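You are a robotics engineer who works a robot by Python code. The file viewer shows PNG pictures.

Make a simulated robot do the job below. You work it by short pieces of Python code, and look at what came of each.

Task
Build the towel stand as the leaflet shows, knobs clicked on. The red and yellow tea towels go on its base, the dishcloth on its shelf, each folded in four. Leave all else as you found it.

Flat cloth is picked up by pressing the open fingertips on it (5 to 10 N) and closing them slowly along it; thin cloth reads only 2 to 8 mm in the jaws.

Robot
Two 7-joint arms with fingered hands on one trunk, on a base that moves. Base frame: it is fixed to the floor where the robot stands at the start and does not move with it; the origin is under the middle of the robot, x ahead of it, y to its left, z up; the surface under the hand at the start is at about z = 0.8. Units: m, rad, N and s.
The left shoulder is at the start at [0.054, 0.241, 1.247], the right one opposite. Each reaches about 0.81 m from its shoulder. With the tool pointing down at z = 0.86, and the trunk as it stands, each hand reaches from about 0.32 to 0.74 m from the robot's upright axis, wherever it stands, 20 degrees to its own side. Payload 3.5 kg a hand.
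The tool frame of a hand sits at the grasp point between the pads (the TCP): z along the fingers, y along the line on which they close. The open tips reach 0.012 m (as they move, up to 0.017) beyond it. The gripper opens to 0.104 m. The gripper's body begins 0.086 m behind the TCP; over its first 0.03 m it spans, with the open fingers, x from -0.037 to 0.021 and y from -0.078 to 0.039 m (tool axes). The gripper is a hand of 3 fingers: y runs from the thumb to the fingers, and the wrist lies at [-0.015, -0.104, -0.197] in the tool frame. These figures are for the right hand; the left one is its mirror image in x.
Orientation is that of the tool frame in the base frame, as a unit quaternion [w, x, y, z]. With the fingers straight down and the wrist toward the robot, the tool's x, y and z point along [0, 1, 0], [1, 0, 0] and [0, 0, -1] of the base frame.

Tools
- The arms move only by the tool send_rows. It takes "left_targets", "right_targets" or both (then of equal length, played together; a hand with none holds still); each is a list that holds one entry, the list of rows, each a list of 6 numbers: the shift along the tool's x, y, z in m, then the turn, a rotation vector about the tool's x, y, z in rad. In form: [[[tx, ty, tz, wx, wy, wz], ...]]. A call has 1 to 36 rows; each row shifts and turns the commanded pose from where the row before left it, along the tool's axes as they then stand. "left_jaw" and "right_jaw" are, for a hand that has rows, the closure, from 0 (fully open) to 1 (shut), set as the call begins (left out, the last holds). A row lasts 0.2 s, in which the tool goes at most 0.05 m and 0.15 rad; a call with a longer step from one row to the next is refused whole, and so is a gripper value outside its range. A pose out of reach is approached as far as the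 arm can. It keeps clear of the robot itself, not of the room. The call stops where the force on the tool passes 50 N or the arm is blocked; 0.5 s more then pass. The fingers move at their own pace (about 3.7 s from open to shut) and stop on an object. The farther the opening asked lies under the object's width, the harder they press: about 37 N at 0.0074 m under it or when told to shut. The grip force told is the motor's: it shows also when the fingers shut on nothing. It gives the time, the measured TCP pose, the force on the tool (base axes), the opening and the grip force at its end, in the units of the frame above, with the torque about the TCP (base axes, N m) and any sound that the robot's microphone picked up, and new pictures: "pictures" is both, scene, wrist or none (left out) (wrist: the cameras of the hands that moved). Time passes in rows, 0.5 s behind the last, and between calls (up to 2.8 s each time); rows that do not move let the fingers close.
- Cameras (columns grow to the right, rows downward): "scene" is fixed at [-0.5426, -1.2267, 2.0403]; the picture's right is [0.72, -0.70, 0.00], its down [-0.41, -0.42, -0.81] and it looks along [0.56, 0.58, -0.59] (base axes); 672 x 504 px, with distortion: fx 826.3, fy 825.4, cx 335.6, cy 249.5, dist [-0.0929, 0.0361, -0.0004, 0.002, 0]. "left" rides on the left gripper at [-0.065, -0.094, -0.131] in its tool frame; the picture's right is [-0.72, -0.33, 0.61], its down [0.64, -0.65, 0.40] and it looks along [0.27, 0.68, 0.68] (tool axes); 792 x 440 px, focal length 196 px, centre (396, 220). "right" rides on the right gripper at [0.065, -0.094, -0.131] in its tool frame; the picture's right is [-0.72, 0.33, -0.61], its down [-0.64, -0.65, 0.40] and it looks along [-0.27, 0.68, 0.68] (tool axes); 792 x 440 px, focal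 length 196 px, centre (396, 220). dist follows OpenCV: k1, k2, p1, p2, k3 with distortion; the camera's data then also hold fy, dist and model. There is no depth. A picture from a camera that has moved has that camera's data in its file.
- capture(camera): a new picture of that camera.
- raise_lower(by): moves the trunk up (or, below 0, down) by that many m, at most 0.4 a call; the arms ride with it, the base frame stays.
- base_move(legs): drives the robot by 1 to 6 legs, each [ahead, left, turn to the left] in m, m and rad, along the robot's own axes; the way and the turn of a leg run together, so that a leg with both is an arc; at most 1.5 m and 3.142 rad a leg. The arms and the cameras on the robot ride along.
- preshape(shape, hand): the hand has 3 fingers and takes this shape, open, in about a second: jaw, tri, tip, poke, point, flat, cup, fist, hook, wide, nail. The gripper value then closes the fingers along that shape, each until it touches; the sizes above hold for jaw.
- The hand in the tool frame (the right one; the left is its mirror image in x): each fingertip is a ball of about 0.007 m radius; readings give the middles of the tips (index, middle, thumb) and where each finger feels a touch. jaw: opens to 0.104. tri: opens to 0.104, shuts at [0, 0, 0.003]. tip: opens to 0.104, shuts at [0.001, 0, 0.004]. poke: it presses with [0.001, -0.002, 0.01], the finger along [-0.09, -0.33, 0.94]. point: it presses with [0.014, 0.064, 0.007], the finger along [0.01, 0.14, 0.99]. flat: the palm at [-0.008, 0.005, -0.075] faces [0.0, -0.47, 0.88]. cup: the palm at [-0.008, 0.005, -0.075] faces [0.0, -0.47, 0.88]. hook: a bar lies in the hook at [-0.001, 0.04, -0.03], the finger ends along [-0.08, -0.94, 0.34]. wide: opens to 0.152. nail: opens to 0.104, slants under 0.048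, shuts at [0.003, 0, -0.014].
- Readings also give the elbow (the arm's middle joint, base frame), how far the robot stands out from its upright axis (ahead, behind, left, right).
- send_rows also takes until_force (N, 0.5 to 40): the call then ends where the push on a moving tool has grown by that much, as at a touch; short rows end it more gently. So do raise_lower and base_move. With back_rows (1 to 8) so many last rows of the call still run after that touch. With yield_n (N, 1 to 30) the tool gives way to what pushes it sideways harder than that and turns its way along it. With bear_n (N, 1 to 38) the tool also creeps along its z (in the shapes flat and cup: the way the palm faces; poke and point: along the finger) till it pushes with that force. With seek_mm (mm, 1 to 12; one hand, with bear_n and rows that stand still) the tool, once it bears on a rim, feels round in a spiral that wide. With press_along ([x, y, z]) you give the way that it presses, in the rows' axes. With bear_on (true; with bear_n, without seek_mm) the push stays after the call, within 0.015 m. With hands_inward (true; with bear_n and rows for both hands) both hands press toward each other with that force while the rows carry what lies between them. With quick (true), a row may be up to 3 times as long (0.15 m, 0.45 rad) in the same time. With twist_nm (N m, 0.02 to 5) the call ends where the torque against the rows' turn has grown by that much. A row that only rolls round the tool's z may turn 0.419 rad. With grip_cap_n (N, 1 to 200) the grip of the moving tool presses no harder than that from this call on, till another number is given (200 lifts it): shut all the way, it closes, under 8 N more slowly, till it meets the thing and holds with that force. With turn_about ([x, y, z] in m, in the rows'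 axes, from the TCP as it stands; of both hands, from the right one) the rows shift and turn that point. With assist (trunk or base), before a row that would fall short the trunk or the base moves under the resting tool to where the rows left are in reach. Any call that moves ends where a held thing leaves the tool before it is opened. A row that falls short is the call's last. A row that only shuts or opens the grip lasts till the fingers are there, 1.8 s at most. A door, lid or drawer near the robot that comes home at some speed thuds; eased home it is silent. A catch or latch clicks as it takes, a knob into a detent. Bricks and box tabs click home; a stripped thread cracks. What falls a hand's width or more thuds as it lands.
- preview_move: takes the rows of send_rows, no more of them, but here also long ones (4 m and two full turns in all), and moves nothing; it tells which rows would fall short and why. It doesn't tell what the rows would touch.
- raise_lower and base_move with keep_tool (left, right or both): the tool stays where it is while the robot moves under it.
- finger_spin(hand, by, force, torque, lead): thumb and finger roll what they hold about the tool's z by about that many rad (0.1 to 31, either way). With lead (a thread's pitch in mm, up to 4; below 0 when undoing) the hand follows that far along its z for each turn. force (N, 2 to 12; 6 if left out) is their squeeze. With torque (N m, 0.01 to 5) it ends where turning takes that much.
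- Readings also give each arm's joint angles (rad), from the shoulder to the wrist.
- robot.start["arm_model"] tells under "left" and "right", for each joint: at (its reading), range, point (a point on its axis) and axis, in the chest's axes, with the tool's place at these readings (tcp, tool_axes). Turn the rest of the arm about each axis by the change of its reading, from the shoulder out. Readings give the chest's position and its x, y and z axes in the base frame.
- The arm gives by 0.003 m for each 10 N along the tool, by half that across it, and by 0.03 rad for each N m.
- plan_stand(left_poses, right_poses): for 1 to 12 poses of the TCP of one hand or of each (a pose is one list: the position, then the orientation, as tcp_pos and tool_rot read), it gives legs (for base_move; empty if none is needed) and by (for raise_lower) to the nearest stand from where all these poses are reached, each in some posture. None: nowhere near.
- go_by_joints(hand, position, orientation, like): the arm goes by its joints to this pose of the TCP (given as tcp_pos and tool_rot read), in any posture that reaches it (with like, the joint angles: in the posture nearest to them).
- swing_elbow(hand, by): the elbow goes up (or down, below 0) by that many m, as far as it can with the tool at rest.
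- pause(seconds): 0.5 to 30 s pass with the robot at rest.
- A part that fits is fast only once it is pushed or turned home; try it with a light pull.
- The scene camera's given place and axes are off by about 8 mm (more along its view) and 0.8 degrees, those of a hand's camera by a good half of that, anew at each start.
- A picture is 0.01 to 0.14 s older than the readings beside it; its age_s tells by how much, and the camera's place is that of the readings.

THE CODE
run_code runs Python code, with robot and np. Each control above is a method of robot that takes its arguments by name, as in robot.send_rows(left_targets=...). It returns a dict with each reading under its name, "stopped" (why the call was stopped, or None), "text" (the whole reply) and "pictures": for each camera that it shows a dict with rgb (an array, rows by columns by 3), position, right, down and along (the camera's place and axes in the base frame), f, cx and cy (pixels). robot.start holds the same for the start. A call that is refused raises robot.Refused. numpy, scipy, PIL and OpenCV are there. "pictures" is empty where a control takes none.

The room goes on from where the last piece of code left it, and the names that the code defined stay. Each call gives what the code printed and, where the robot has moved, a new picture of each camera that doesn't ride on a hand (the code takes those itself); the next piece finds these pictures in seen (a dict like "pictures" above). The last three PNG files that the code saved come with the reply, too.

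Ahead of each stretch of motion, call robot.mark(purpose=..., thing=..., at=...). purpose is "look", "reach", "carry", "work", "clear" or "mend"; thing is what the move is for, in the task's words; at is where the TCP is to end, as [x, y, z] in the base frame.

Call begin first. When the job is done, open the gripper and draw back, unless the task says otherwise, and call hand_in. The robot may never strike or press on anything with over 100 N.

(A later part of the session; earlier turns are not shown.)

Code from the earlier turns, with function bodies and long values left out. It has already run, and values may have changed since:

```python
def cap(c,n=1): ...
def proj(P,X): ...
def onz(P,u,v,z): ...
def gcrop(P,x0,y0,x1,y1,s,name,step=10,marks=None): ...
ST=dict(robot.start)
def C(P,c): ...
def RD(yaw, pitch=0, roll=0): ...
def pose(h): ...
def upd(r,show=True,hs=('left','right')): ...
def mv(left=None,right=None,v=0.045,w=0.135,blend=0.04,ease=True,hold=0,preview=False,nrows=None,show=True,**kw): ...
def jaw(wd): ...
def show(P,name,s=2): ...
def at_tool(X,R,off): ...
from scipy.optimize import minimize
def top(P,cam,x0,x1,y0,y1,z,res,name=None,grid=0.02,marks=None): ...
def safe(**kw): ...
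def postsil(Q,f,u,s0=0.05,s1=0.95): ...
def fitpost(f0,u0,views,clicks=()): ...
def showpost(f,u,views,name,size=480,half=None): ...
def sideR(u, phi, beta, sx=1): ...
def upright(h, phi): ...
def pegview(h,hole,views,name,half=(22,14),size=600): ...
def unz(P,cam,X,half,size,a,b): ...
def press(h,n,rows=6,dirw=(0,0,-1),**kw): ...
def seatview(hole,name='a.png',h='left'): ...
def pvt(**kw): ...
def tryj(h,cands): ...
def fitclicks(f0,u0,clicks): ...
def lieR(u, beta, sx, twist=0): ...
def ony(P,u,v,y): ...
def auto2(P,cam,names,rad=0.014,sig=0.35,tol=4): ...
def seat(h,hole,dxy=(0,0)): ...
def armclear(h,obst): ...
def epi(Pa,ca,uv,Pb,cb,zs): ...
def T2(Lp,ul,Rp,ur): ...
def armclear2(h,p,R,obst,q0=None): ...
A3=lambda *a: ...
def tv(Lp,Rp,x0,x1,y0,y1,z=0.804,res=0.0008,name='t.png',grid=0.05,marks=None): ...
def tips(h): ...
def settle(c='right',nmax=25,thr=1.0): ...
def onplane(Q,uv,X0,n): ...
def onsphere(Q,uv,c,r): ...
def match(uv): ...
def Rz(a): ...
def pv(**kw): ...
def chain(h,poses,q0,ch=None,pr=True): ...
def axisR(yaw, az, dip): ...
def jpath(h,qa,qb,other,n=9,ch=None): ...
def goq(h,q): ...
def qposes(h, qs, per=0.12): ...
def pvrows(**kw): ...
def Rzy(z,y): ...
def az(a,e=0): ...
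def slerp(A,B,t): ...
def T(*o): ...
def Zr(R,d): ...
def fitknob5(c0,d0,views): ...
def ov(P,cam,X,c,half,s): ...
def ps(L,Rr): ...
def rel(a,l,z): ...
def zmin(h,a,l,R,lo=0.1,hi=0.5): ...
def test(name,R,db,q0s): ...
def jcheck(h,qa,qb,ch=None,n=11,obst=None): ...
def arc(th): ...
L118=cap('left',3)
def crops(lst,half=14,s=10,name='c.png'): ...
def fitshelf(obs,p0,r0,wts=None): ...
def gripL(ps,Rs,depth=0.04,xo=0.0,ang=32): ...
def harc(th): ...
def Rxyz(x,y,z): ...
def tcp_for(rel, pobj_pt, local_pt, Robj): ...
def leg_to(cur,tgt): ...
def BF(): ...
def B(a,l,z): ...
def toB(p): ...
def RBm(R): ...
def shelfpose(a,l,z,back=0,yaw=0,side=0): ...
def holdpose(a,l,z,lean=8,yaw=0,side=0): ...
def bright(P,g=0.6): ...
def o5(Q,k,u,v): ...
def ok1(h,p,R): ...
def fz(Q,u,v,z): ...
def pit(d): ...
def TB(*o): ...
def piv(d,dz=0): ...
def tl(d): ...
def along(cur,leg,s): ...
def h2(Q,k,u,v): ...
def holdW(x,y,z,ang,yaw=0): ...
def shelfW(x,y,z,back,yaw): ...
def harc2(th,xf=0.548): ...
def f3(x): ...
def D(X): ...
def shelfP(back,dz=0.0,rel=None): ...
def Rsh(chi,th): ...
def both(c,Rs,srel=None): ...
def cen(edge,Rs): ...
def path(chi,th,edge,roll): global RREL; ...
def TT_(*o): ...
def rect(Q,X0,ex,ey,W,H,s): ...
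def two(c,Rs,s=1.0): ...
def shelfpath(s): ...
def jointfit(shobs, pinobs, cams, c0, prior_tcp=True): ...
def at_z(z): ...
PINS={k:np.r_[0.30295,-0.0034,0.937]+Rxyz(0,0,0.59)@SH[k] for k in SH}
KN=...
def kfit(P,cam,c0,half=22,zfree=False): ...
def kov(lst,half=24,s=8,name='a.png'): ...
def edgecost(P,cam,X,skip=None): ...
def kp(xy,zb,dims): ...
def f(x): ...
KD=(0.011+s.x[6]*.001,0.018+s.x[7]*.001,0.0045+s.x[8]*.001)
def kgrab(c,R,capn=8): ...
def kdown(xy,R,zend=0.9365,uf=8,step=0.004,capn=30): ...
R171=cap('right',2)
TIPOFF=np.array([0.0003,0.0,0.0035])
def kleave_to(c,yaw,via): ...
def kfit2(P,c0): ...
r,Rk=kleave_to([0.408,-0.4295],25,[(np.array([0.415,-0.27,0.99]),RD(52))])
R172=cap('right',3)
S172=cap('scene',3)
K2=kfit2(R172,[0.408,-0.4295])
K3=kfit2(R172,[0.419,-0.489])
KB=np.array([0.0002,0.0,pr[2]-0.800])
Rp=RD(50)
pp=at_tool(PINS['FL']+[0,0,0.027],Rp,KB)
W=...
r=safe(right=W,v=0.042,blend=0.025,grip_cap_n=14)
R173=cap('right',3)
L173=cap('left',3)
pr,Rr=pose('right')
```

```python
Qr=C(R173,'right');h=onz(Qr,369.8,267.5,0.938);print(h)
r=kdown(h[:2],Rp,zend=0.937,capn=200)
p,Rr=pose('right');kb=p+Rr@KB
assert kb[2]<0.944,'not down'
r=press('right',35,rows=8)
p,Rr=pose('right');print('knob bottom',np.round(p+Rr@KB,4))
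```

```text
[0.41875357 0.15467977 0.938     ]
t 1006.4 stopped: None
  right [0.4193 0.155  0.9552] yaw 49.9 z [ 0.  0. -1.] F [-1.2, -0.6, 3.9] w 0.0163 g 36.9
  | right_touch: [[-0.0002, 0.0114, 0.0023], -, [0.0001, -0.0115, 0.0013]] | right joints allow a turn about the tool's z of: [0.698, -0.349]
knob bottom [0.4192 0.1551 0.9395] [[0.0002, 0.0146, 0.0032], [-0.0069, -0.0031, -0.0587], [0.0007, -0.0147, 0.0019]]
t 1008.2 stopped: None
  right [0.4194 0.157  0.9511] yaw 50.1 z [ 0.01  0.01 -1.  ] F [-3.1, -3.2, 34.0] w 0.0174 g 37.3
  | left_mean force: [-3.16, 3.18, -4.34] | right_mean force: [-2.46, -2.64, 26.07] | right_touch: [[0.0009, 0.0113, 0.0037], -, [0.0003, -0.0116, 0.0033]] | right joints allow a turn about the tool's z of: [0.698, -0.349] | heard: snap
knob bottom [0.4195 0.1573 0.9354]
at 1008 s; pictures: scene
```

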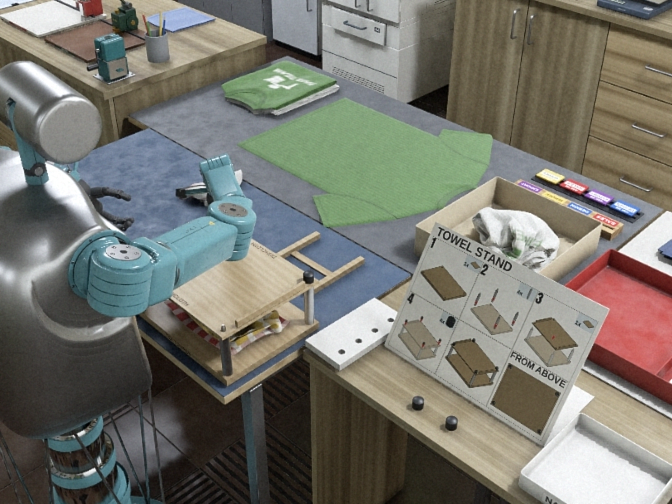

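```python
def kpull(d):
    p,R=pose('right');robot.mark(purpose='work',thing='knob',at=[float(p[0]),float(p[1]),float(p[2]+0.003)])
    w=np.array([0.3,0.35,0.23,0.12])*d
    return upd(robot.send_rows(right_targets=[[[0,0,-float(a),0,0,0] for a in w]+[[0.]*6]*2]),True,('right',))
r=kpull(0.0235)
```

```text
t 1009.5 stopped: None
  right [0.4197 0.155  0.954 ] yaw 50.1 z [ 0.  0. -1.] F [0.5, 0.6, -4.2] w 0.0165 g 37.1
  | left_mean force: [-2.93, 3.05, -4.56] | right_mean force: [0.48, 0.94, -3.99] | right_touch: [[-0.0005, 0.011, 0.0031], -, [0.0005, -0.0121, 0.0013]] | right joints allow a turn about the tool's z of: [0.698, -0.349]
at 1010 s; pictures: scene
```

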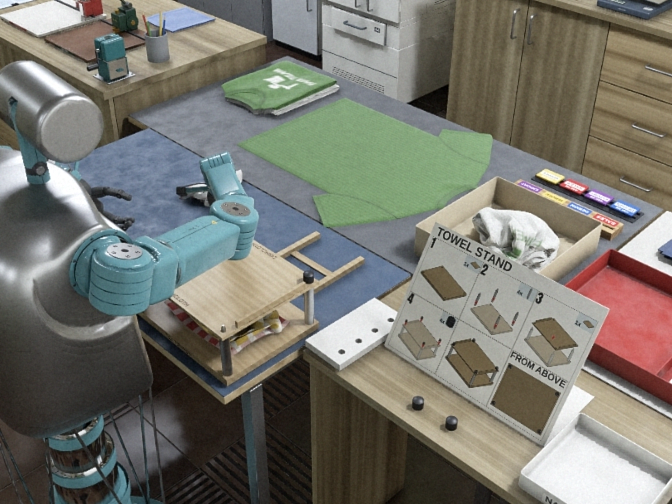

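```python
r,Rk=kleave_to(K3,15,[(np.array([0.405,0.05,1.015]),RD(46)),(np.array([0.39,-0.22,1.015]),RD(34)),(np.array([0.405,-0.38,0.975]),RD(24))])
R174=cap('right',3)
K3=kfit2(R174,K3);K4=kfit2(R174,KN[3]);print(K3,K4)
kov([(R174,'right',K3),(R174,'right',K4)])
```

```text
t 1011.9 stopped: None
  right [0.42   0.1553 0.9536] yaw 50.1 z [ 0.    0.01 -1.  ] F [-1.1, 0.0, -0.2] w 0.0427 g 0.0
  | left_mean force: [-2.9, 3.05, -4.57] | right_mean force: [-1.08, 0.1, -0.41] | right joints allow a turn about the tool's z of: [0.698, -0.349]
t 1016.6 stopped: None
  right [ 0.4172 -0.4907  0.8622] yaw 15.0 z [-0. -0. -1.] F [-1.0, 0.6, 1.2] w 0.042 g 0.1
  | right joints allow a turn about the tool's z of: [0.0, 0.0]
[ 0.41856717 -0.48881526  0.80921998] [ 0.42484086 -0.57161215  0.80921998]
at 1017 s; pictures: scene, a.png
```

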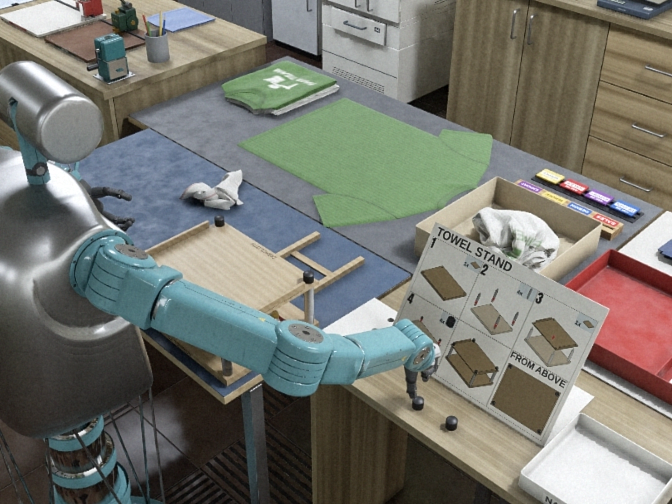

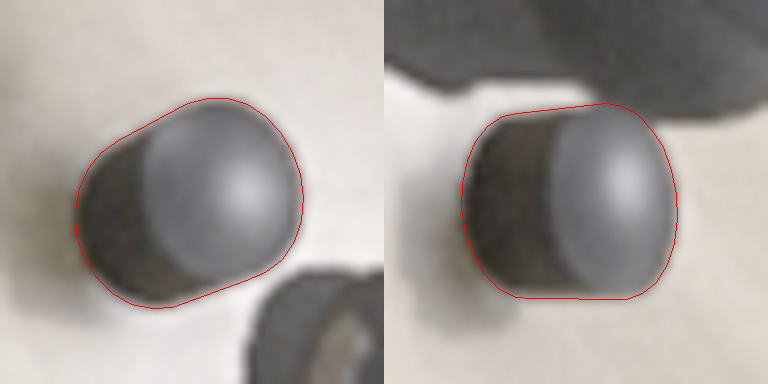

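```python
print(ST['right_joint angles'],ST['right_elbow'],ST['chest position'])
pg=at_tool([K3[0],K3[1],0.8115],Rk,TIPOFF)
print(ok1('right',pg,Rk))
print(R174['position'],pose('right')[0]+pose('right')[1]@np.array([0.065,-0.094,-0.131]))
```

```text
[1.134, 1.143, -1.484, 1.211, 1.73, -0.504, -0.351] [0.069, -0.522, 1.181] [-0.0834, -0.0187, 1.2567]
every row is in reach
right fingertips at the last pose, as now bent (base frame): [[0.445, -0.482, 0.811], [0.417, -0.499, 0.862], [0.391, -0.497, 0.812]]
[ 0.3102 -0.4516  0.9926] [ 0.31009006 -0.45153282  0.99340744]
at 1017 s; pictures: scene
```

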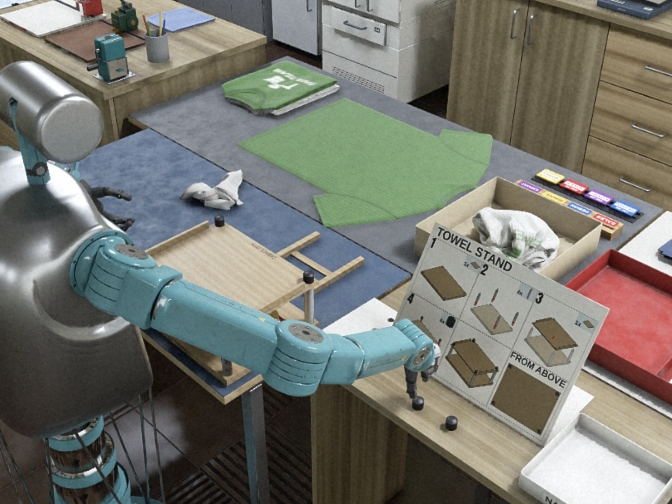

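```python
pg=at_tool([K3[0],K3[1],0.8115],Rk,TIPOFF)
robot.mark(purpose='reach',thing='knob',at=[float(v) for v in pg])
r=mv(right=[(pg,Rk)],v=0.014)
e=pose('right')[0]-pg;print(e)
assert np.abs(e).max()<0.0025
r=upd(robot.send_rows(right_targets=[[[0.]*6]],right_jaw=1.0,grip_cap_n=8),True,('right',))
pr,Rr=pose('right')
KB=np.array([0.0002,0.0,pr[2]-0.800])
Rp=RD(85);pp=at_tool(PINS['NL']+[0,0,0.027],Rp,KB)
W=[(pr+[0,0,0.05],Rr),(np.array([0.39,-0.38,0.975]),RD(30)),(np.array([0.34,-0.2,1.015]),RD(55)),(np.array([0.21,0.10,1.01]),RD(81)),(pp+[0,0,0.012],Rp),(pp,Rp)]
print(pv(right=W,v=0.042,blend=0.025));_=chain('right',W,ST['right_joint angles'])
```

```text
t 1017.8 stopped: None
  right [ 0.4179 -0.4897  0.8151] yaw 15.0 z [-0. -0. -1.] F [-0.6, -0.1, 0.0] w 0.042 g 0.1
  | right joints allow a turn about the tool's z of: [0.0, 0.0]
[-0.00074481 -0.00059497  0.0001    ]
t 1019.7 stopped: None
  right [ 0.4178 -0.4898  0.8154] yaw 15.0 z [-0. -0. -1.] F [-0.7, -0.2, 0.3] w 0.0213 g 8.4
  | left_mean force: [-3.28, 2.29, -3.81] | right_mean force: [-0.72, -0.19, 0.32] | right_touch: [[0.0001, 0.0115, 0.0032], -, [0.0008, -0.0119, 0.0006]] | right joints allow a turn about the tool's z of: [0.0, 0.0]
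OK
[ 0.418 -0.49   0.865] [ 1.12  1.14 -1.45  1.22  1.7  -0.52 -0.33] 0.0 0.0 elbow [ 0.07 -0.52  1.18] forearm down 25
[ 0.39  -0.38   0.975] [ 1.3   1.27 -1.4   1.72  1.51 -0.77 -0.11] 0.0 0.0 elbow [ 0.05 -0.54  1.22] forearm down 10
[ 0.34  -0.2    1.015] [ 1.41  1.04 -1.4   2.01  1.43 -0.93 -0.  ] 0.0 0.0 elbow [ 0.11 -0.51  1.22] forearm down 1
[0.21 0.1  1.01] [ 1.42  0.18 -1.51  1.94  1.13 -1.07  0.38] 0.0 0.0 elbow [ 0.23 -0.28  1.18] forearm down -5
[0.183 0.151 0.991] [ 1.38  0.   -1.55  1.82  1.08 -1.04  0.38] 0.0 0.0 elbow [ 0.23 -0.23  1.17] forearm down -3
[0.183 0.151 0.979] [ 1.36  0.   -1.57  1.81  1.06 -1.03  0.37] 0.0 0.0 elbow [ 0.22 -0.23  1.17] forearm down -2
at 1020 s; pictures: scene
```

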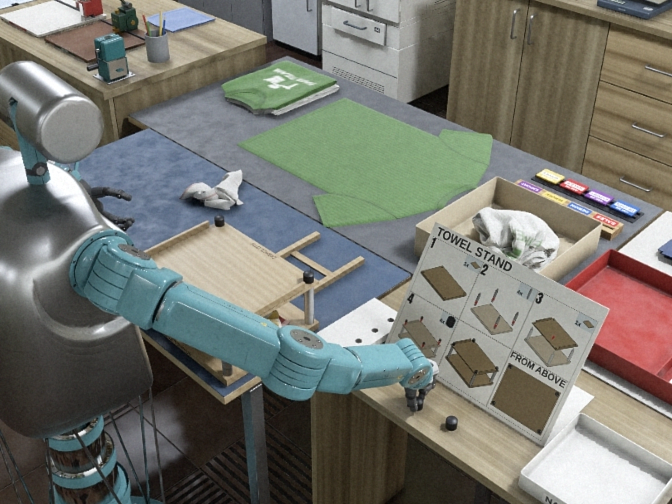

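```python
robot.mark(purpose='carry',thing='knob',at=[float(v) for v in pp])
r=safe(right=W,v=0.042,blend=0.025,grip_cap_n=14)
R175=cap('right',3);L175=cap('left',3)
pr,Rr=pose('right');print(pr+Rr@KB,r['right_joint angles'])
gcrop(R175,345,225,425,300,12,'a.png',5);gcrop(L175,320,305,375,365,15,'b.png',5)
kov([(R175,'right',pr+Rr@KB+[0,0,KD[1]/2]),(L175,'left',pr+Rr@KB+[0,0,KD[1]/2])],half=26,s=10,name='c.png')
```

```text
t 1024.4 stopped: None
  right [0.182  0.1513 0.9793] yaw 85.2 z [ 0.01  0.   -1.  ] F [0.1, 0.7, -0.1] w 0.0189 g 13.9
  | right_touch: [[0.0003, 0.011, 0.0024], -, [0.0009, -0.0122, 0.001]] | right joints allow a turn about the tool's z of: [1.571, -1.396]
[0.1819264  0.15137317 0.96389905] [1.395, 0.003, -1.606, 1.819, 1.061, -0.993, 0.396]
at 1024 s; pictures: scene, a.png, b.png, c.png
```

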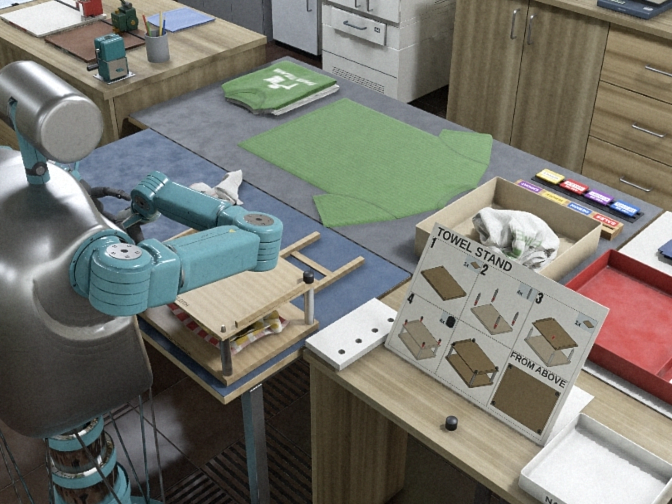

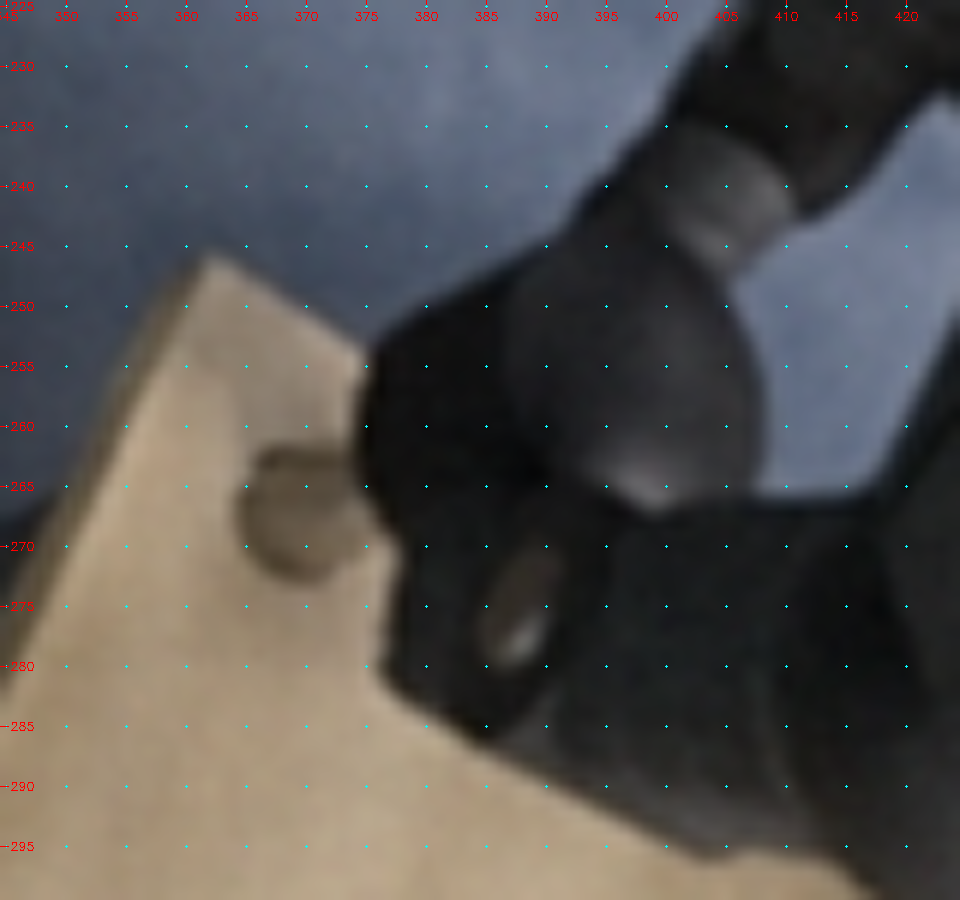

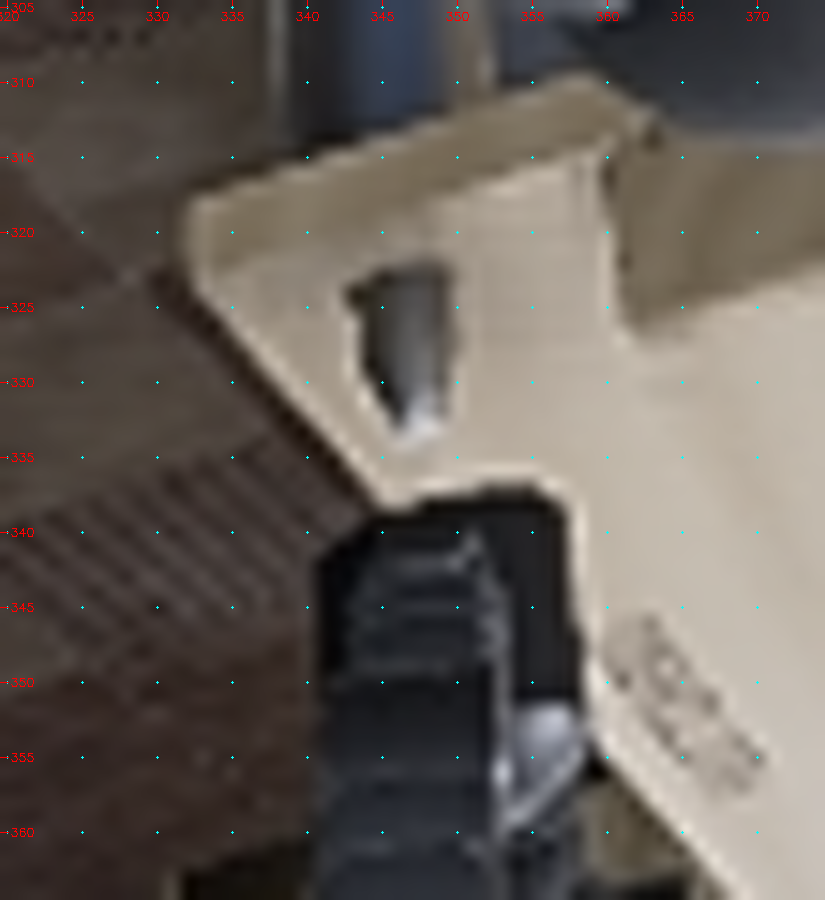

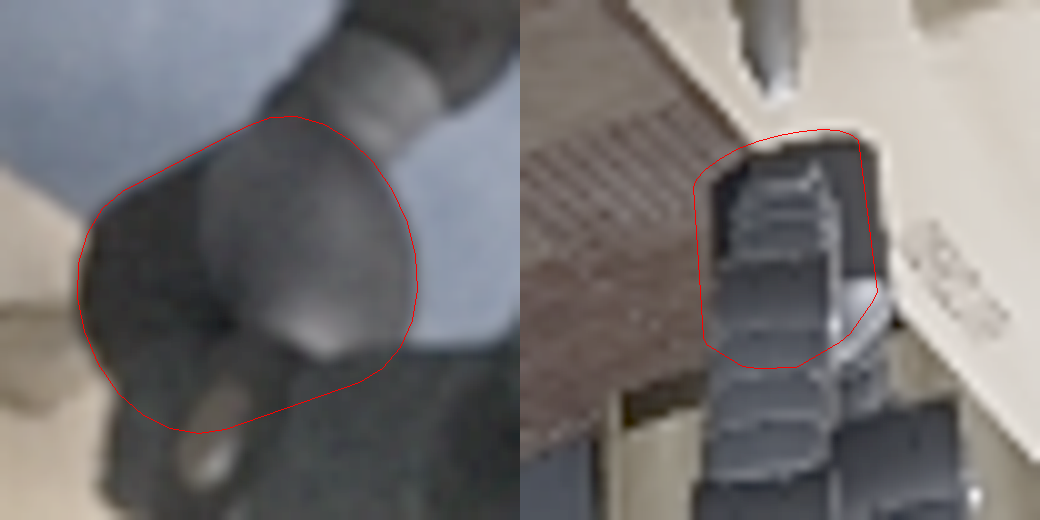

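```python
Qr=C(R175,'right');h=onz(Qr,369.0,267.3,0.938);print(h)
r=kdown(h[:2],Rp,zend=0.937,capn=200)
p,Rr=pose('right');kb=p+Rr@KB
assert kb[2]<0.944,'not down'
r=press('right',35,rows=8)
p,Rr=pose('right');print('knob bottom',np.round(p+Rr@KB,4))
```

```text
[0.18067381 0.15200092 0.938     ]
t 1026.3 stopped: None
  right [0.1818 0.1523 0.9554] yaw 85.0 z [-0.  0. -1.] F [0.2, -1.3, 6.3] w 0.0158 g 36.9
  | right_touch: [[0.0006, 0.0118, 0.0029], -, [0.0038, -0.0102, 0.0003]] | right joints allow a turn about the tool's z of: [1.571, -1.396]
knob bottom [0.1816 0.1523 0.94  ] [[0.0002, 0.0146, 0.0038], [-0.0091, -0.0034, -0.0593], [0.0041, -0.0135, 0.002]]
t 1028.2 stopped: None
  right [0.1813 0.1535 0.9514] yaw 84.8 z [-0.    0.01 -1.  ] F [0.9, -5.2, 33.4] w 0.0163 g 36.9
  | left_mean force: [-3.15, 2.32, -4.2] | right_mean force: [0.83, -4.53, 28.36] | right_touch: [[-0.0002, 0.0118, 0.0039], -, [0.0028, -0.0117, 0.0019]] | right joints allow a turn about the tool's z of: [1.571, -1.396] | heard: snap
knob bottom [0.1811 0.1537 0.936 ]
at 1028 s; pictures: scene
```

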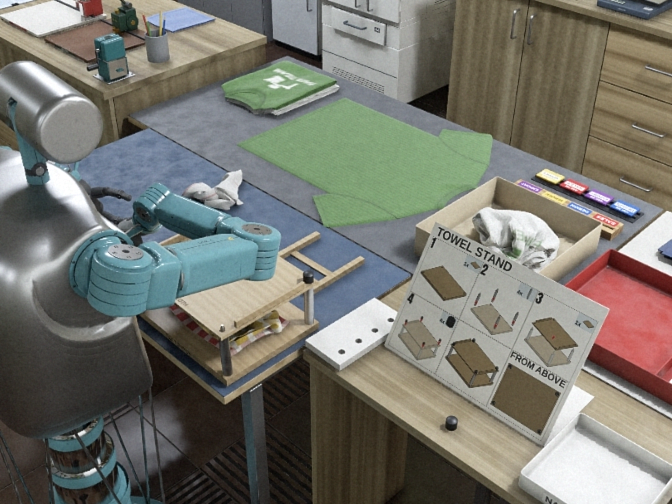

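```python
r=kpull(0.021)
pr,Rr=pose('right')
for yaw in (0,-8):
    R=RD(yaw);pg=at_tool([K4[0],K4[1],0.8115],R,TIPOFF)
    W=[(pr+[0,0,0.045],Rr),(np.array([0.23,0.06,1.015]),RD(75)),(np.array([0.34,-0.22,1.015]),RD(40)),(np.array([0.39,-0.44,0.97]),RD(12+yaw)),(pg+[0,0.008,0.09],RD(yaw+3)),(pg+[0,0,0.04],R),(pg,R)]
    print(yaw,pv(right=W,v=0.04,blend=0.02));_=chain('right',W,ST['right_joint angles'])
```

```text
t 1029.5 stopped: None
  right [0.181  0.1524 0.9545] yaw 84.8 z [-0.  0. -1.] F [-0.7, 0.4, -3.7] w 0.0156 g 36.7
  | left_mean force: [-2.61, 3.06, -4.94] | right_mean force: [-0.75, 0.52, -3.62] | right_touch: [[-0.0002, 0.0115, 0.0029], -, [0.0032, -0.0106, 0.0011]] | right joints allow a turn about the tool's z of: [1.571, -1.396]
0 OK
[0.181 0.152 1.   ] [ 1.42 -0.   -1.56  1.83  1.11 -1.03  0.4 ] 0.0 0.0 elbow [ 0.23 -0.23  1.18] forearm down -3
[0.23  0.06  1.015] [ 1.45  0.31 -1.51  2.03  1.12 -1.06  0.45] 0.0 0.0 elbow [ 0.23 -0.32  1.19] forearm down -4
[ 0.34  -0.22   1.015] [ 1.43  1.11 -1.45  2.1   1.22 -0.94  0.37] 0.0 0.0 elbow [ 0.09 -0.52  1.22] forearm down 2
[ 0.39 -0.44  0.97] [ 1.34  1.35 -1.48  1.71  1.33 -0.73  0.23] 0.0 0.0 elbow [ 0.03 -0.55  1.23] forearm down 13
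[ 0.425 -0.564  0.905] [ 1.15  1.18 -1.37  1.08  1.7  -0.61 -0.27] 0.0 0.0 elbow [ 0.06 -0.53  1.19] forearm down 19
[ 0.425 -0.572  0.855] [ 1.06  1.09 -1.35  0.93  1.76 -0.52 -0.34] 0.0 0.0 elbow [ 0.08 -0.51  1.17] forearm down 24
[ 0.425 -0.572  0.815] [ 0.97  0.98 -1.28  0.75  1.87 -0.5  -0.52] 0.0 0.0 elbow [ 0.09 -0.49  1.14] forearm down 27
-8 OK
[0.181 0.152 1.   ] [ 1.42 -0.   -1.56  1.83  1.11 -1.03  0.4 ] 0.0 0.0 elbow [ 0.23 -0.23  1.18] forearm down -3
[0.23  0.06  1.015] [ 1.45  0.31 -1.51  2.03  1.12 -1.06  0.45] 0.0 0.0 elbow [ 0.23 -0.32  1.19] forearm down -4
[ 0.34  -0.22   1.015] [ 1.43  1.11 -1.45  2.1   1.22 -0.94  0.37] 0.0 0.0 elbow [ 0.09 -0.52  1.22] forearm down 2
[ 0.39 -0.44  0.97] [ 1.33  1.35 -1.48  1.76  1.16 -0.77  0.5 ] 0.0 0.0 elbow [ 0.03 -0.55  1.23] forearm down 13
[ 0.425 -0.564  0.905] [ 1.19  1.2  -1.43  1.16  1.49 -0.58  0.08] 0.0 0.0 elbow [ 0.06 -0.53  1.2 ] forearm down 20
[ 0.425 -0.572  0.855] [ 1.1   1.11 -1.44  1.02  1.52 -0.47  0.06] 0.0 0.0 elbow [ 0.07 -0.52  1.17] forearm down 26
[ 0.425 -0.572  0.815] [ 1.01  1.01 -1.4   0.86  1.63 -0.41 -0.09] 0.0 0.0 elbow [ 0.09 -0.5   1.15] forearm down 29
at 1030 s; pictures: scene
```

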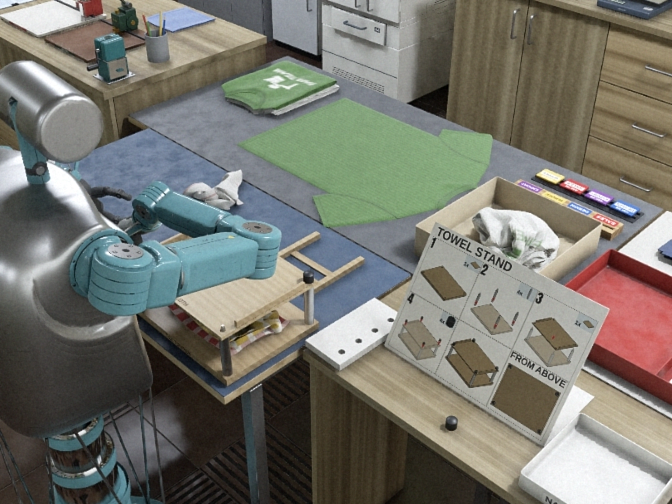

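```python
r,Rk=kleave_to(K4,0,[(np.array([0.23,0.06,1.015]),RD(75)),(np.array([0.34,-0.22,1.015]),RD(40)),(np.array([0.39,-0.44,0.97]),RD(12))])
R176=cap('right',3)
K4=kfit2(R176,K4);print(K4)
kov([(R176,'right',K4)])
```

```text
t 1031.0 stopped: None
  right [0.181  0.1523 0.956 ] yaw 84.8 z [-0. -0. -1.] F [-1.6, 0.1, 0.3] w 0.0394 g 0.0
  | left_mean force: [-2.59, 3.06, -4.97] | right_mean force: [-1.31, 0.14, -1.07] | right joints allow a turn about the tool's z of: [1.571, -1.396]
t 1036.3 stopped: None
  right [ 0.4242 -0.5721  0.8535] yaw -0.2 z [ 0.    0.01 -1.  ] F [-0.4, 0.3, 0.8] w 0.0392 g 0.1
  | right joints allow a turn about the tool's z of: [0.0, 0.0]
[ 0.42534627 -0.57199309  0.80921998]
at 1036 s; pictures: scene, a.png
```

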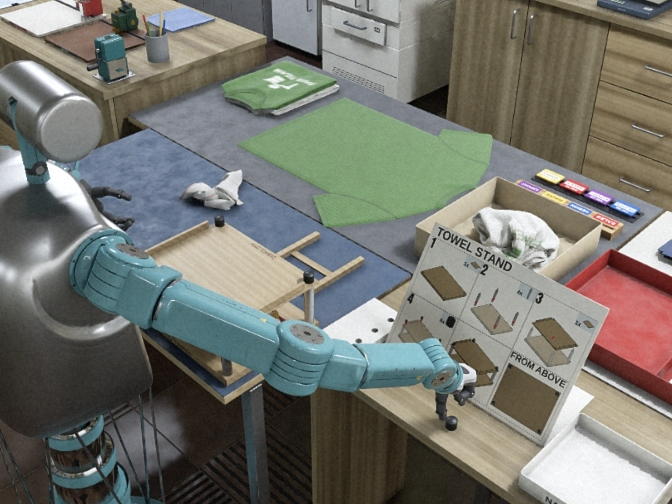

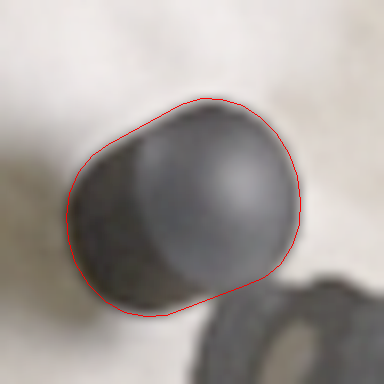

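```python
pg=at_tool([K4[0],K4[1],0.8115],Rk,TIPOFF)
robot.mark(purpose='reach',thing='knob',at=[float(v) for v in pg])
r=mv(right=[(pg,Rk)],v=0.014)
e=pose('right')[0]-pg;print(e)
assert np.abs(e).max()<0.0025
r=upd(robot.send_rows(right_targets=[[[0.]*6]],right_jaw=1.0,grip_cap_n=8),True,('right',))
assert 0.017<r['right_width']<0.025
pr,Rr=pose('right')
KB=np.array([0.0002,0.0,pr[2]-0.800])
Rp=RD(95);pp=at_tool(PINS['NR']+[-0.001,0.001,0.027],Rp,KB)
W=[(pr+[0,0,0.05],Rr),(np.array([0.375,-0.45,0.96]),RD(28)),(np.array([0.28,-0.28,1.01]),RD(68)),(pp+[0.005,-0.005,0.02],RD(93)),(pp,Rp)]
robot.mark(purpose='carry',thing='knob',at=[float(v) for v in pp])
r=safe(right=W,v=0.042,blend=0.025,grip_cap_n=14)
R177=cap('right',3);L177=cap('left',3)
pr,Rr=pose('right');print(pr+Rr@KB,r['right_joint angles'])
gcrop(R177,345,225,425,300,12,'a.png',5);gcrop(L177,360,350,405,400,18,'b.png',5)
kov([(R177,'right',pr+Rr@KB+[0,0,KD[1]/2])],half=26,s=10,name='c.png')
```

```text
t 1037.6 stopped: None
  right [ 0.4256 -0.5721  0.8156] yaw -0.2 z [-0.   -0.01 -1.  ] F [-0.4, -0.6, 0.2] w 0.0392 g 0.0
  | right joints allow a turn about the tool's z of: [0.0, 0.0]
[0.00025373 0.00019309 0.0006    ]
t 1039.3 stopped: None
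  right [ 0.4254 -0.5722  0.8156] yaw -0.2 z [-0.   -0.01 -1.  ] F [-0.5, -0.7, 0.3] w 0.0176 g 8.3
  | left_mean force: [-3.34, 2.39, -5.23] | right_mean force: [-0.64, -0.65, 0.33] | right_touch: [[0.0014, 0.0099, 0.0029], -, [0.0004, -0.0128, 0.0023]] | right joints allow a turn about the tool's z of: [0.0, 0.0]
t 1043.6 stopped: None
  right [ 0.1835 -0.1615  0.9799] yaw 95.2 z [ 0.  0. -1.] F [-0.8, 0.0, -0.1] w 0.0169 g 14.2
  | right_touch: [[0.0019, 0.0099, 0.0029], -, [0.0012, -0.0133, 0.0017]] | right joints allow a turn about the tool's z of: [0.349, -3.316]
[ 0.18333057 -0.16148541  0.96429964] [1.279, 1.107, -1.456, 2.332, 1.611, -0.948, -0.55]
at 1044 s; pictures: scene, a.png, b.png, c.png
```

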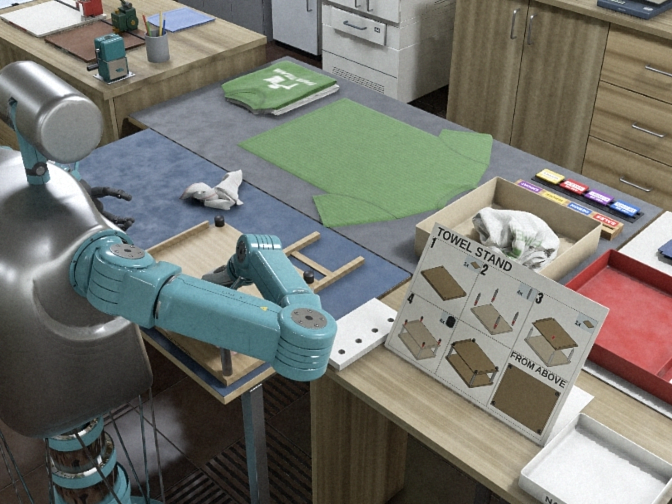

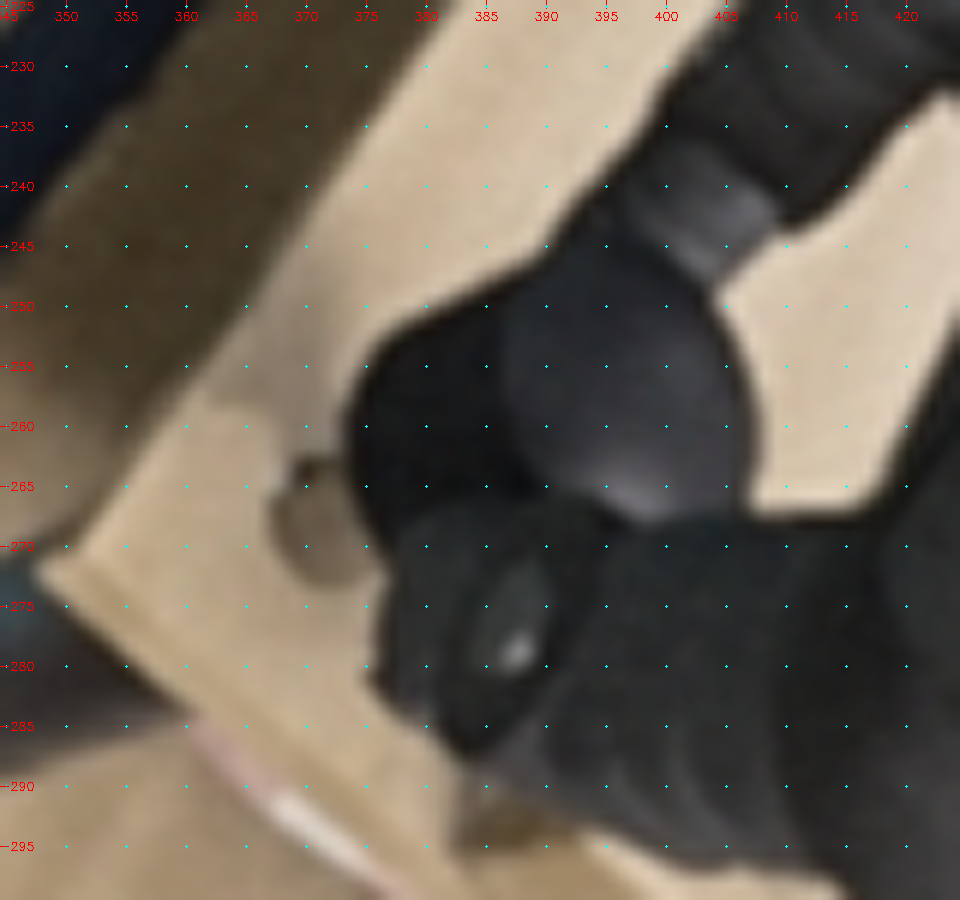

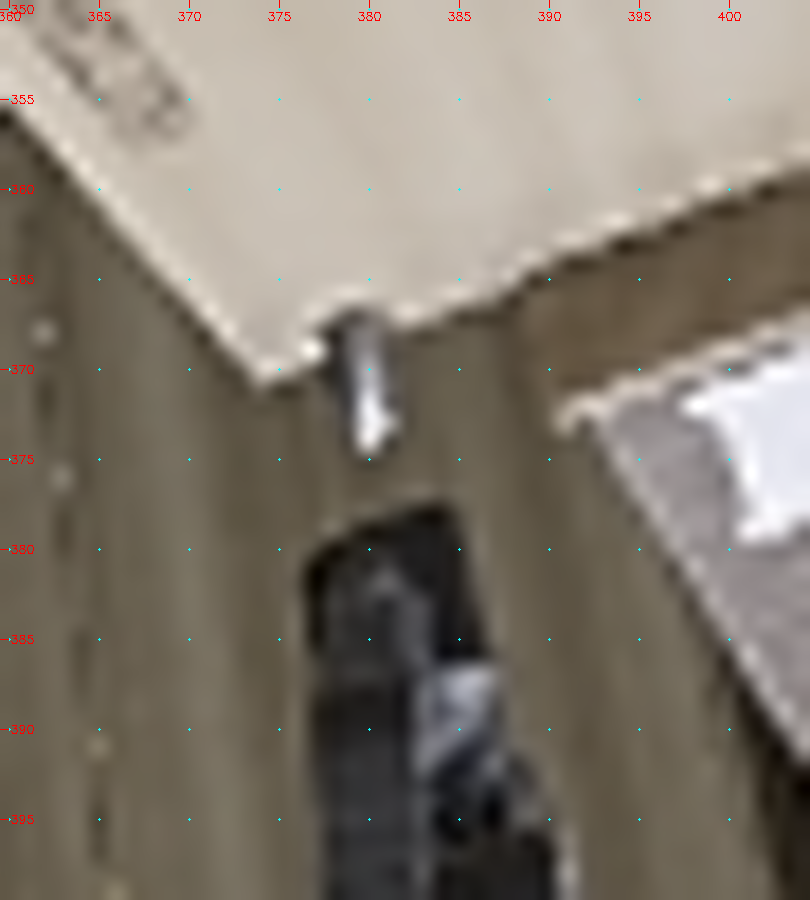

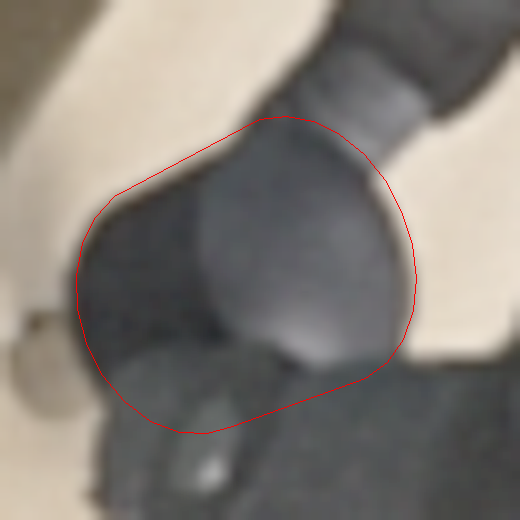

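```python
KB[:2]=[0.0007,-0.001]
Qr=C(R177,'right');h=onz(Qr,371.6,268.0,0.938);print(h)
r=kdown(h[:2],Rp,zend=0.937,capn=200)
p,Rr=pose('right');kb=p+Rr@KB
assert kb[2]<0.944,'not down'
r=press('right',35,rows=8)
p,Rr=pose('right');print('knob bottom',np.round(p+Rr@KB,4))
if 'snap' in r['text']: r=kpull(0.0215)
```

```text
[ 0.18471037 -0.15943168  0.938     ]
t 1045.5 stopped: None
  right [ 0.185  -0.1581  0.9555] yaw 95.2 z [ 0.  0. -1.] F [0.0, -0.5, 5.8] w 0.0132 g 37.0
  | right_touch: [[0.0009, 0.0104, 0.0031], -, [0.0009, -0.0119, 0.0011]] | right joints allow a turn about the tool's z of: [0.524, -3.491]
knob bottom [ 0.1844 -0.1591  0.9399] [[0.0013, 0.0138, 0.0041], [-0.0081, -0.0031, -0.0588], [0.0008, -0.0163, 0.002]]
t 1047.4 stopped: None
  right [ 0.1858 -0.1561  0.9517] yaw 95.0 z [ 0.01  0.01 -1.  ] F [-0.7, -3.7, 36.6] w 0.0147 g 37.3
  | left_mean force: [-3.28, 2.42, -5.25] | right_mean force: [-0.62, -3.16, 28.88] | right_touch: [[0.0017, 0.0102, 0.0051], -, [0.0, -0.0133, 0.0031]] | right joints allow a turn about the tool's z of: [0.698, -3.84] | heard: snap
knob bottom [ 0.1853 -0.157   0.9361]
t 1048.7 stopped: None
  right [ 0.1849 -0.1579  0.9578] yaw 95.2 z [-0.    0.01 -1.  ] F [0.2, 2.2, -6.5] w 0.0139 g 36.7
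  | left_mean force: [-3.25, 3.36, -4.14] | right_mean force: [-0.02, 2.06, -5.86] | right_touch: [[0.0014, 0.0102, 0.0035], -, [0.0006, -0.0125, 0.0011]] | right joints allow a turn about the tool's z of: [0.524, -3.491]
at 1049 s; pictures: scene
```

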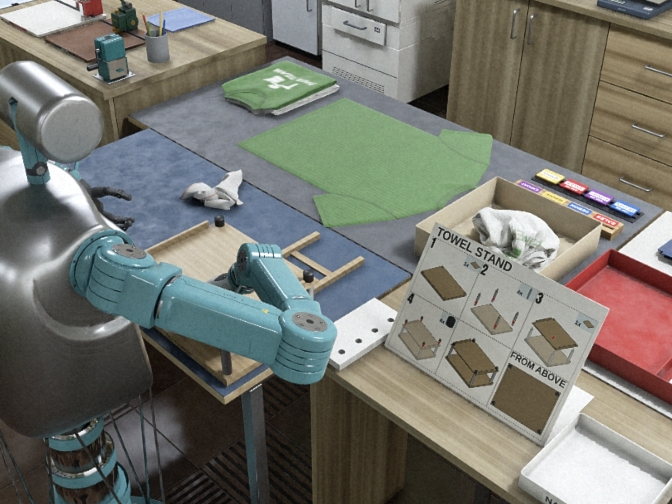

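```python
robot.mark(purpose='work',thing='knob',at=[0.185,-0.158,0.953])
r=upd(robot.send_rows(right_targets=[[[0,0,0.004,0,0,0]]*3+[[0.]*6]*2]),True,('right',))
R178=cap('right',2);show(R178,'r.png',2)
```

```text
t 1049.8 stopped: None
  right [ 0.1854 -0.1573  0.9528] yaw 95.2 z [ 0.    0.01 -1.  ] F [-0.8, -0.8, 13.7] w 0.0139 g 37.0
  | left_mean force: [-3.19, 3.33, -4.16] | right_mean force: [-0.9, -1.01, 13.48] | right_touch: [[0.0014, 0.0091, 0.0023], -, [-0.0002, -0.013, 0.0019]] | right joints allow a turn about the tool's z of: [0.524, -3.491]
at 1050 s; pictures: scene, r.png
```

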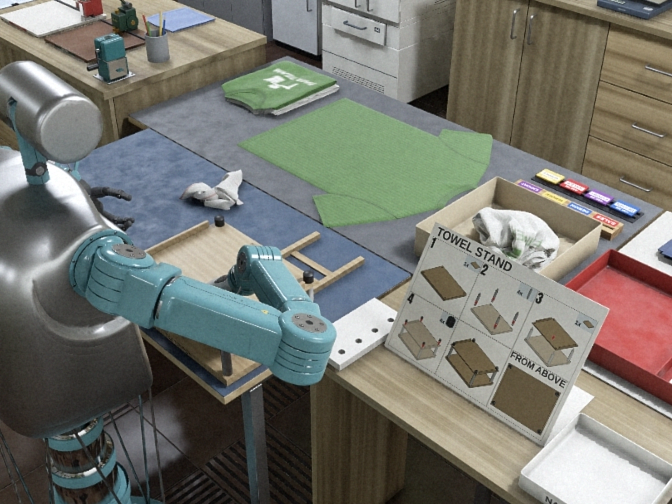

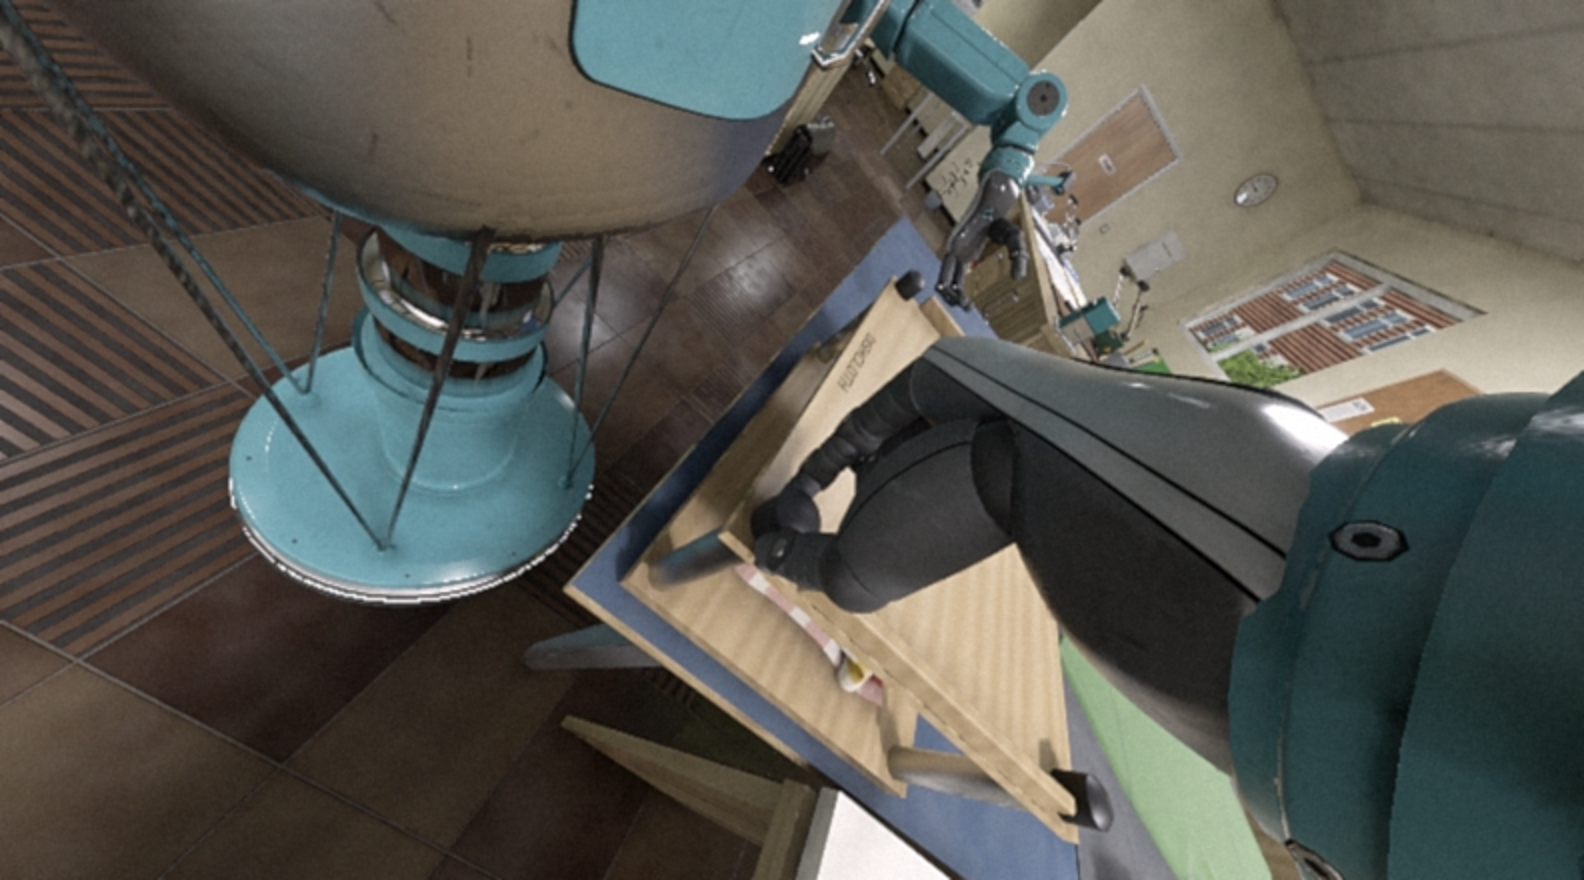

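```python
for n in ('L115','L117','L118'):
    P=globals()[n];print(n,f3(P['position']),proj(C(P,'left'),[0.63,0.45,0.83])[0])
```

```text
L115 [0.486, 0.411, 1.123] [[434.84527391  97.26750398]]
L117 [0.487, 0.411, 1.123] [[434.66584787  97.2431503 ]]
L118 [0.487, 0.411, 1.123] [[434.66584787  97.2431503 ]]
at 1050 s; pictures: none, as the robot has not moved
```

```python
gcrop(L118,330,10,560,190,6,'a.png',20)
top(L118,'left',0.48,0.80,0.30,0.60,0.82,0.0003,'b.png',0.02)
S179=cap('scene',4);gcrop(S179,170,155,260,220,14,'c.png',10)
names=[k for k,v in globals().items() if isinstance(v,dict) and 'rgb' in v and k[0] in 'LR' and k[1:].isdigit()]
out=[]
for k in names:
    P=globals()[k];d=np.array([0.63,0.45,0.83])-np.array(P['position']);z=d@np.array(P['along'])
    if z<0.05: continue
    u=P['cx']+P['f']*(d@np.array(P['right']))/z;v=P['cy']+P['f']*(d@np.array(P['down']))/z
    if 30<u<760 and 30<v<410: out.append((round(float(np.linalg.norm(d)),2),k,f3(P['position']),int(u),int(v)))
for o in sorted(out)[:40]: print(o)
```

```text
(0.26, 'R14', [0.402, 0.438, 0.945], 515, 395)
(0.31, 'R12', [0.346, 0.516, 0.929], 436, 217)
(0.32, 'R13', [0.36, 0.435, 0.994], 422, 365)
(0.32, 'R26', [0.34, 0.428, 0.959], 437, 82)
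(0.33, 'L115', [0.486, 0.411, 1.123], 435, 99)
(0.33, 'L117', [0.487, 0.411, 1.123], 435, 99)
(0.33, 'L118', [0.487, 0.411, 1.123], 435, 99)
(0.36, 'R153', [0.334, 0.295, 0.958], 407, 116)
(0.36, 'R66', [0.308, 0.565, 0.934], 474, 128)
(0.37, 'R152', [0.334, 0.302, 0.993], 402, 137)
(0.38, 'R154', [0.331, 0.295, 0.998], 398, 137)
(0.39, 'R8', [0.35, 0.256, 1.011], 491, 345)
(0.41, 'R11', [0.238, 0.431, 0.951], 535, 286)
(0.41, 'R148', [0.273, 0.299, 0.962], 415, 111)
(0.41, 'R149', [0.273, 0.299, 0.962], 415, 111)
(0.41, 'R150', [0.273, 0.299, 0.962], 415, 111)
(0.41, 'R151', [0.273, 0.299, 0.962], 415, 111)
(0.41, 'R67', [0.324, 0.559, 1.086], 386, 160)
(0.42, 'R147', [0.266, 0.297, 0.963], 416, 111)
(0.42, 'R9', [0.282, 0.221, 0.903], 443, 312)
(0.43, 'R116', [0.421, 0.095, 0.959], 461, 198)
(0.44, 'R17', [0.304, 0.35, 1.105], 543, 264)
(0.45, 'R115', [0.393, 0.096, 0.976], 432, 202)
(0.45, 'R38', [0.312, 0.471, 1.15], 509, 255)
(0.45, 'R39', [0.311, 0.471, 1.15], 510, 255)
(0.46, 'L23', [0.292, 0.659, 1.066], 262, 190)
(0.47, 'R16', [0.23, 0.302, 1.02], 509, 311)
(0.47, 'R61', [0.29, 0.428, 1.156], 99, 162)
(0.48, 'L146', [0.457, 0.356, 1.273], 362, 253)
(0.48, 'L147', [0.44, 0.35, 1.256], 362, 257)
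(0.48, 'L22', [0.318, 0.687, 1.1], 290, 201)
(0.49, 'L28', [0.206, 0.659, 0.944], 225, 314)
(0.5, 'L21', [0.335, 0.737, 1.115], 359, 193)
(0.5, 'R1', [0.333, 0.298, 1.205], 153, 126)
(0.5, 'R117', [0.42, 0.035, 1.006], 390, 226)
(0.5, 'R118', [0.42, 0.035, 1.006], 390, 226)
(0.5, 'R119', [0.42, 0.036, 1.006], 390, 226)
(0.5, 'R120', [0.42, 0.036, 1.007], 390, 226)
(0.5, 'R43', [0.28, 0.634, 1.136], 458, 230)
(0.51, 'L148', [0.358, 0.323, 1.244], 366, 268)
at 1050 s; pictures: a.png, b.png, c.png
```

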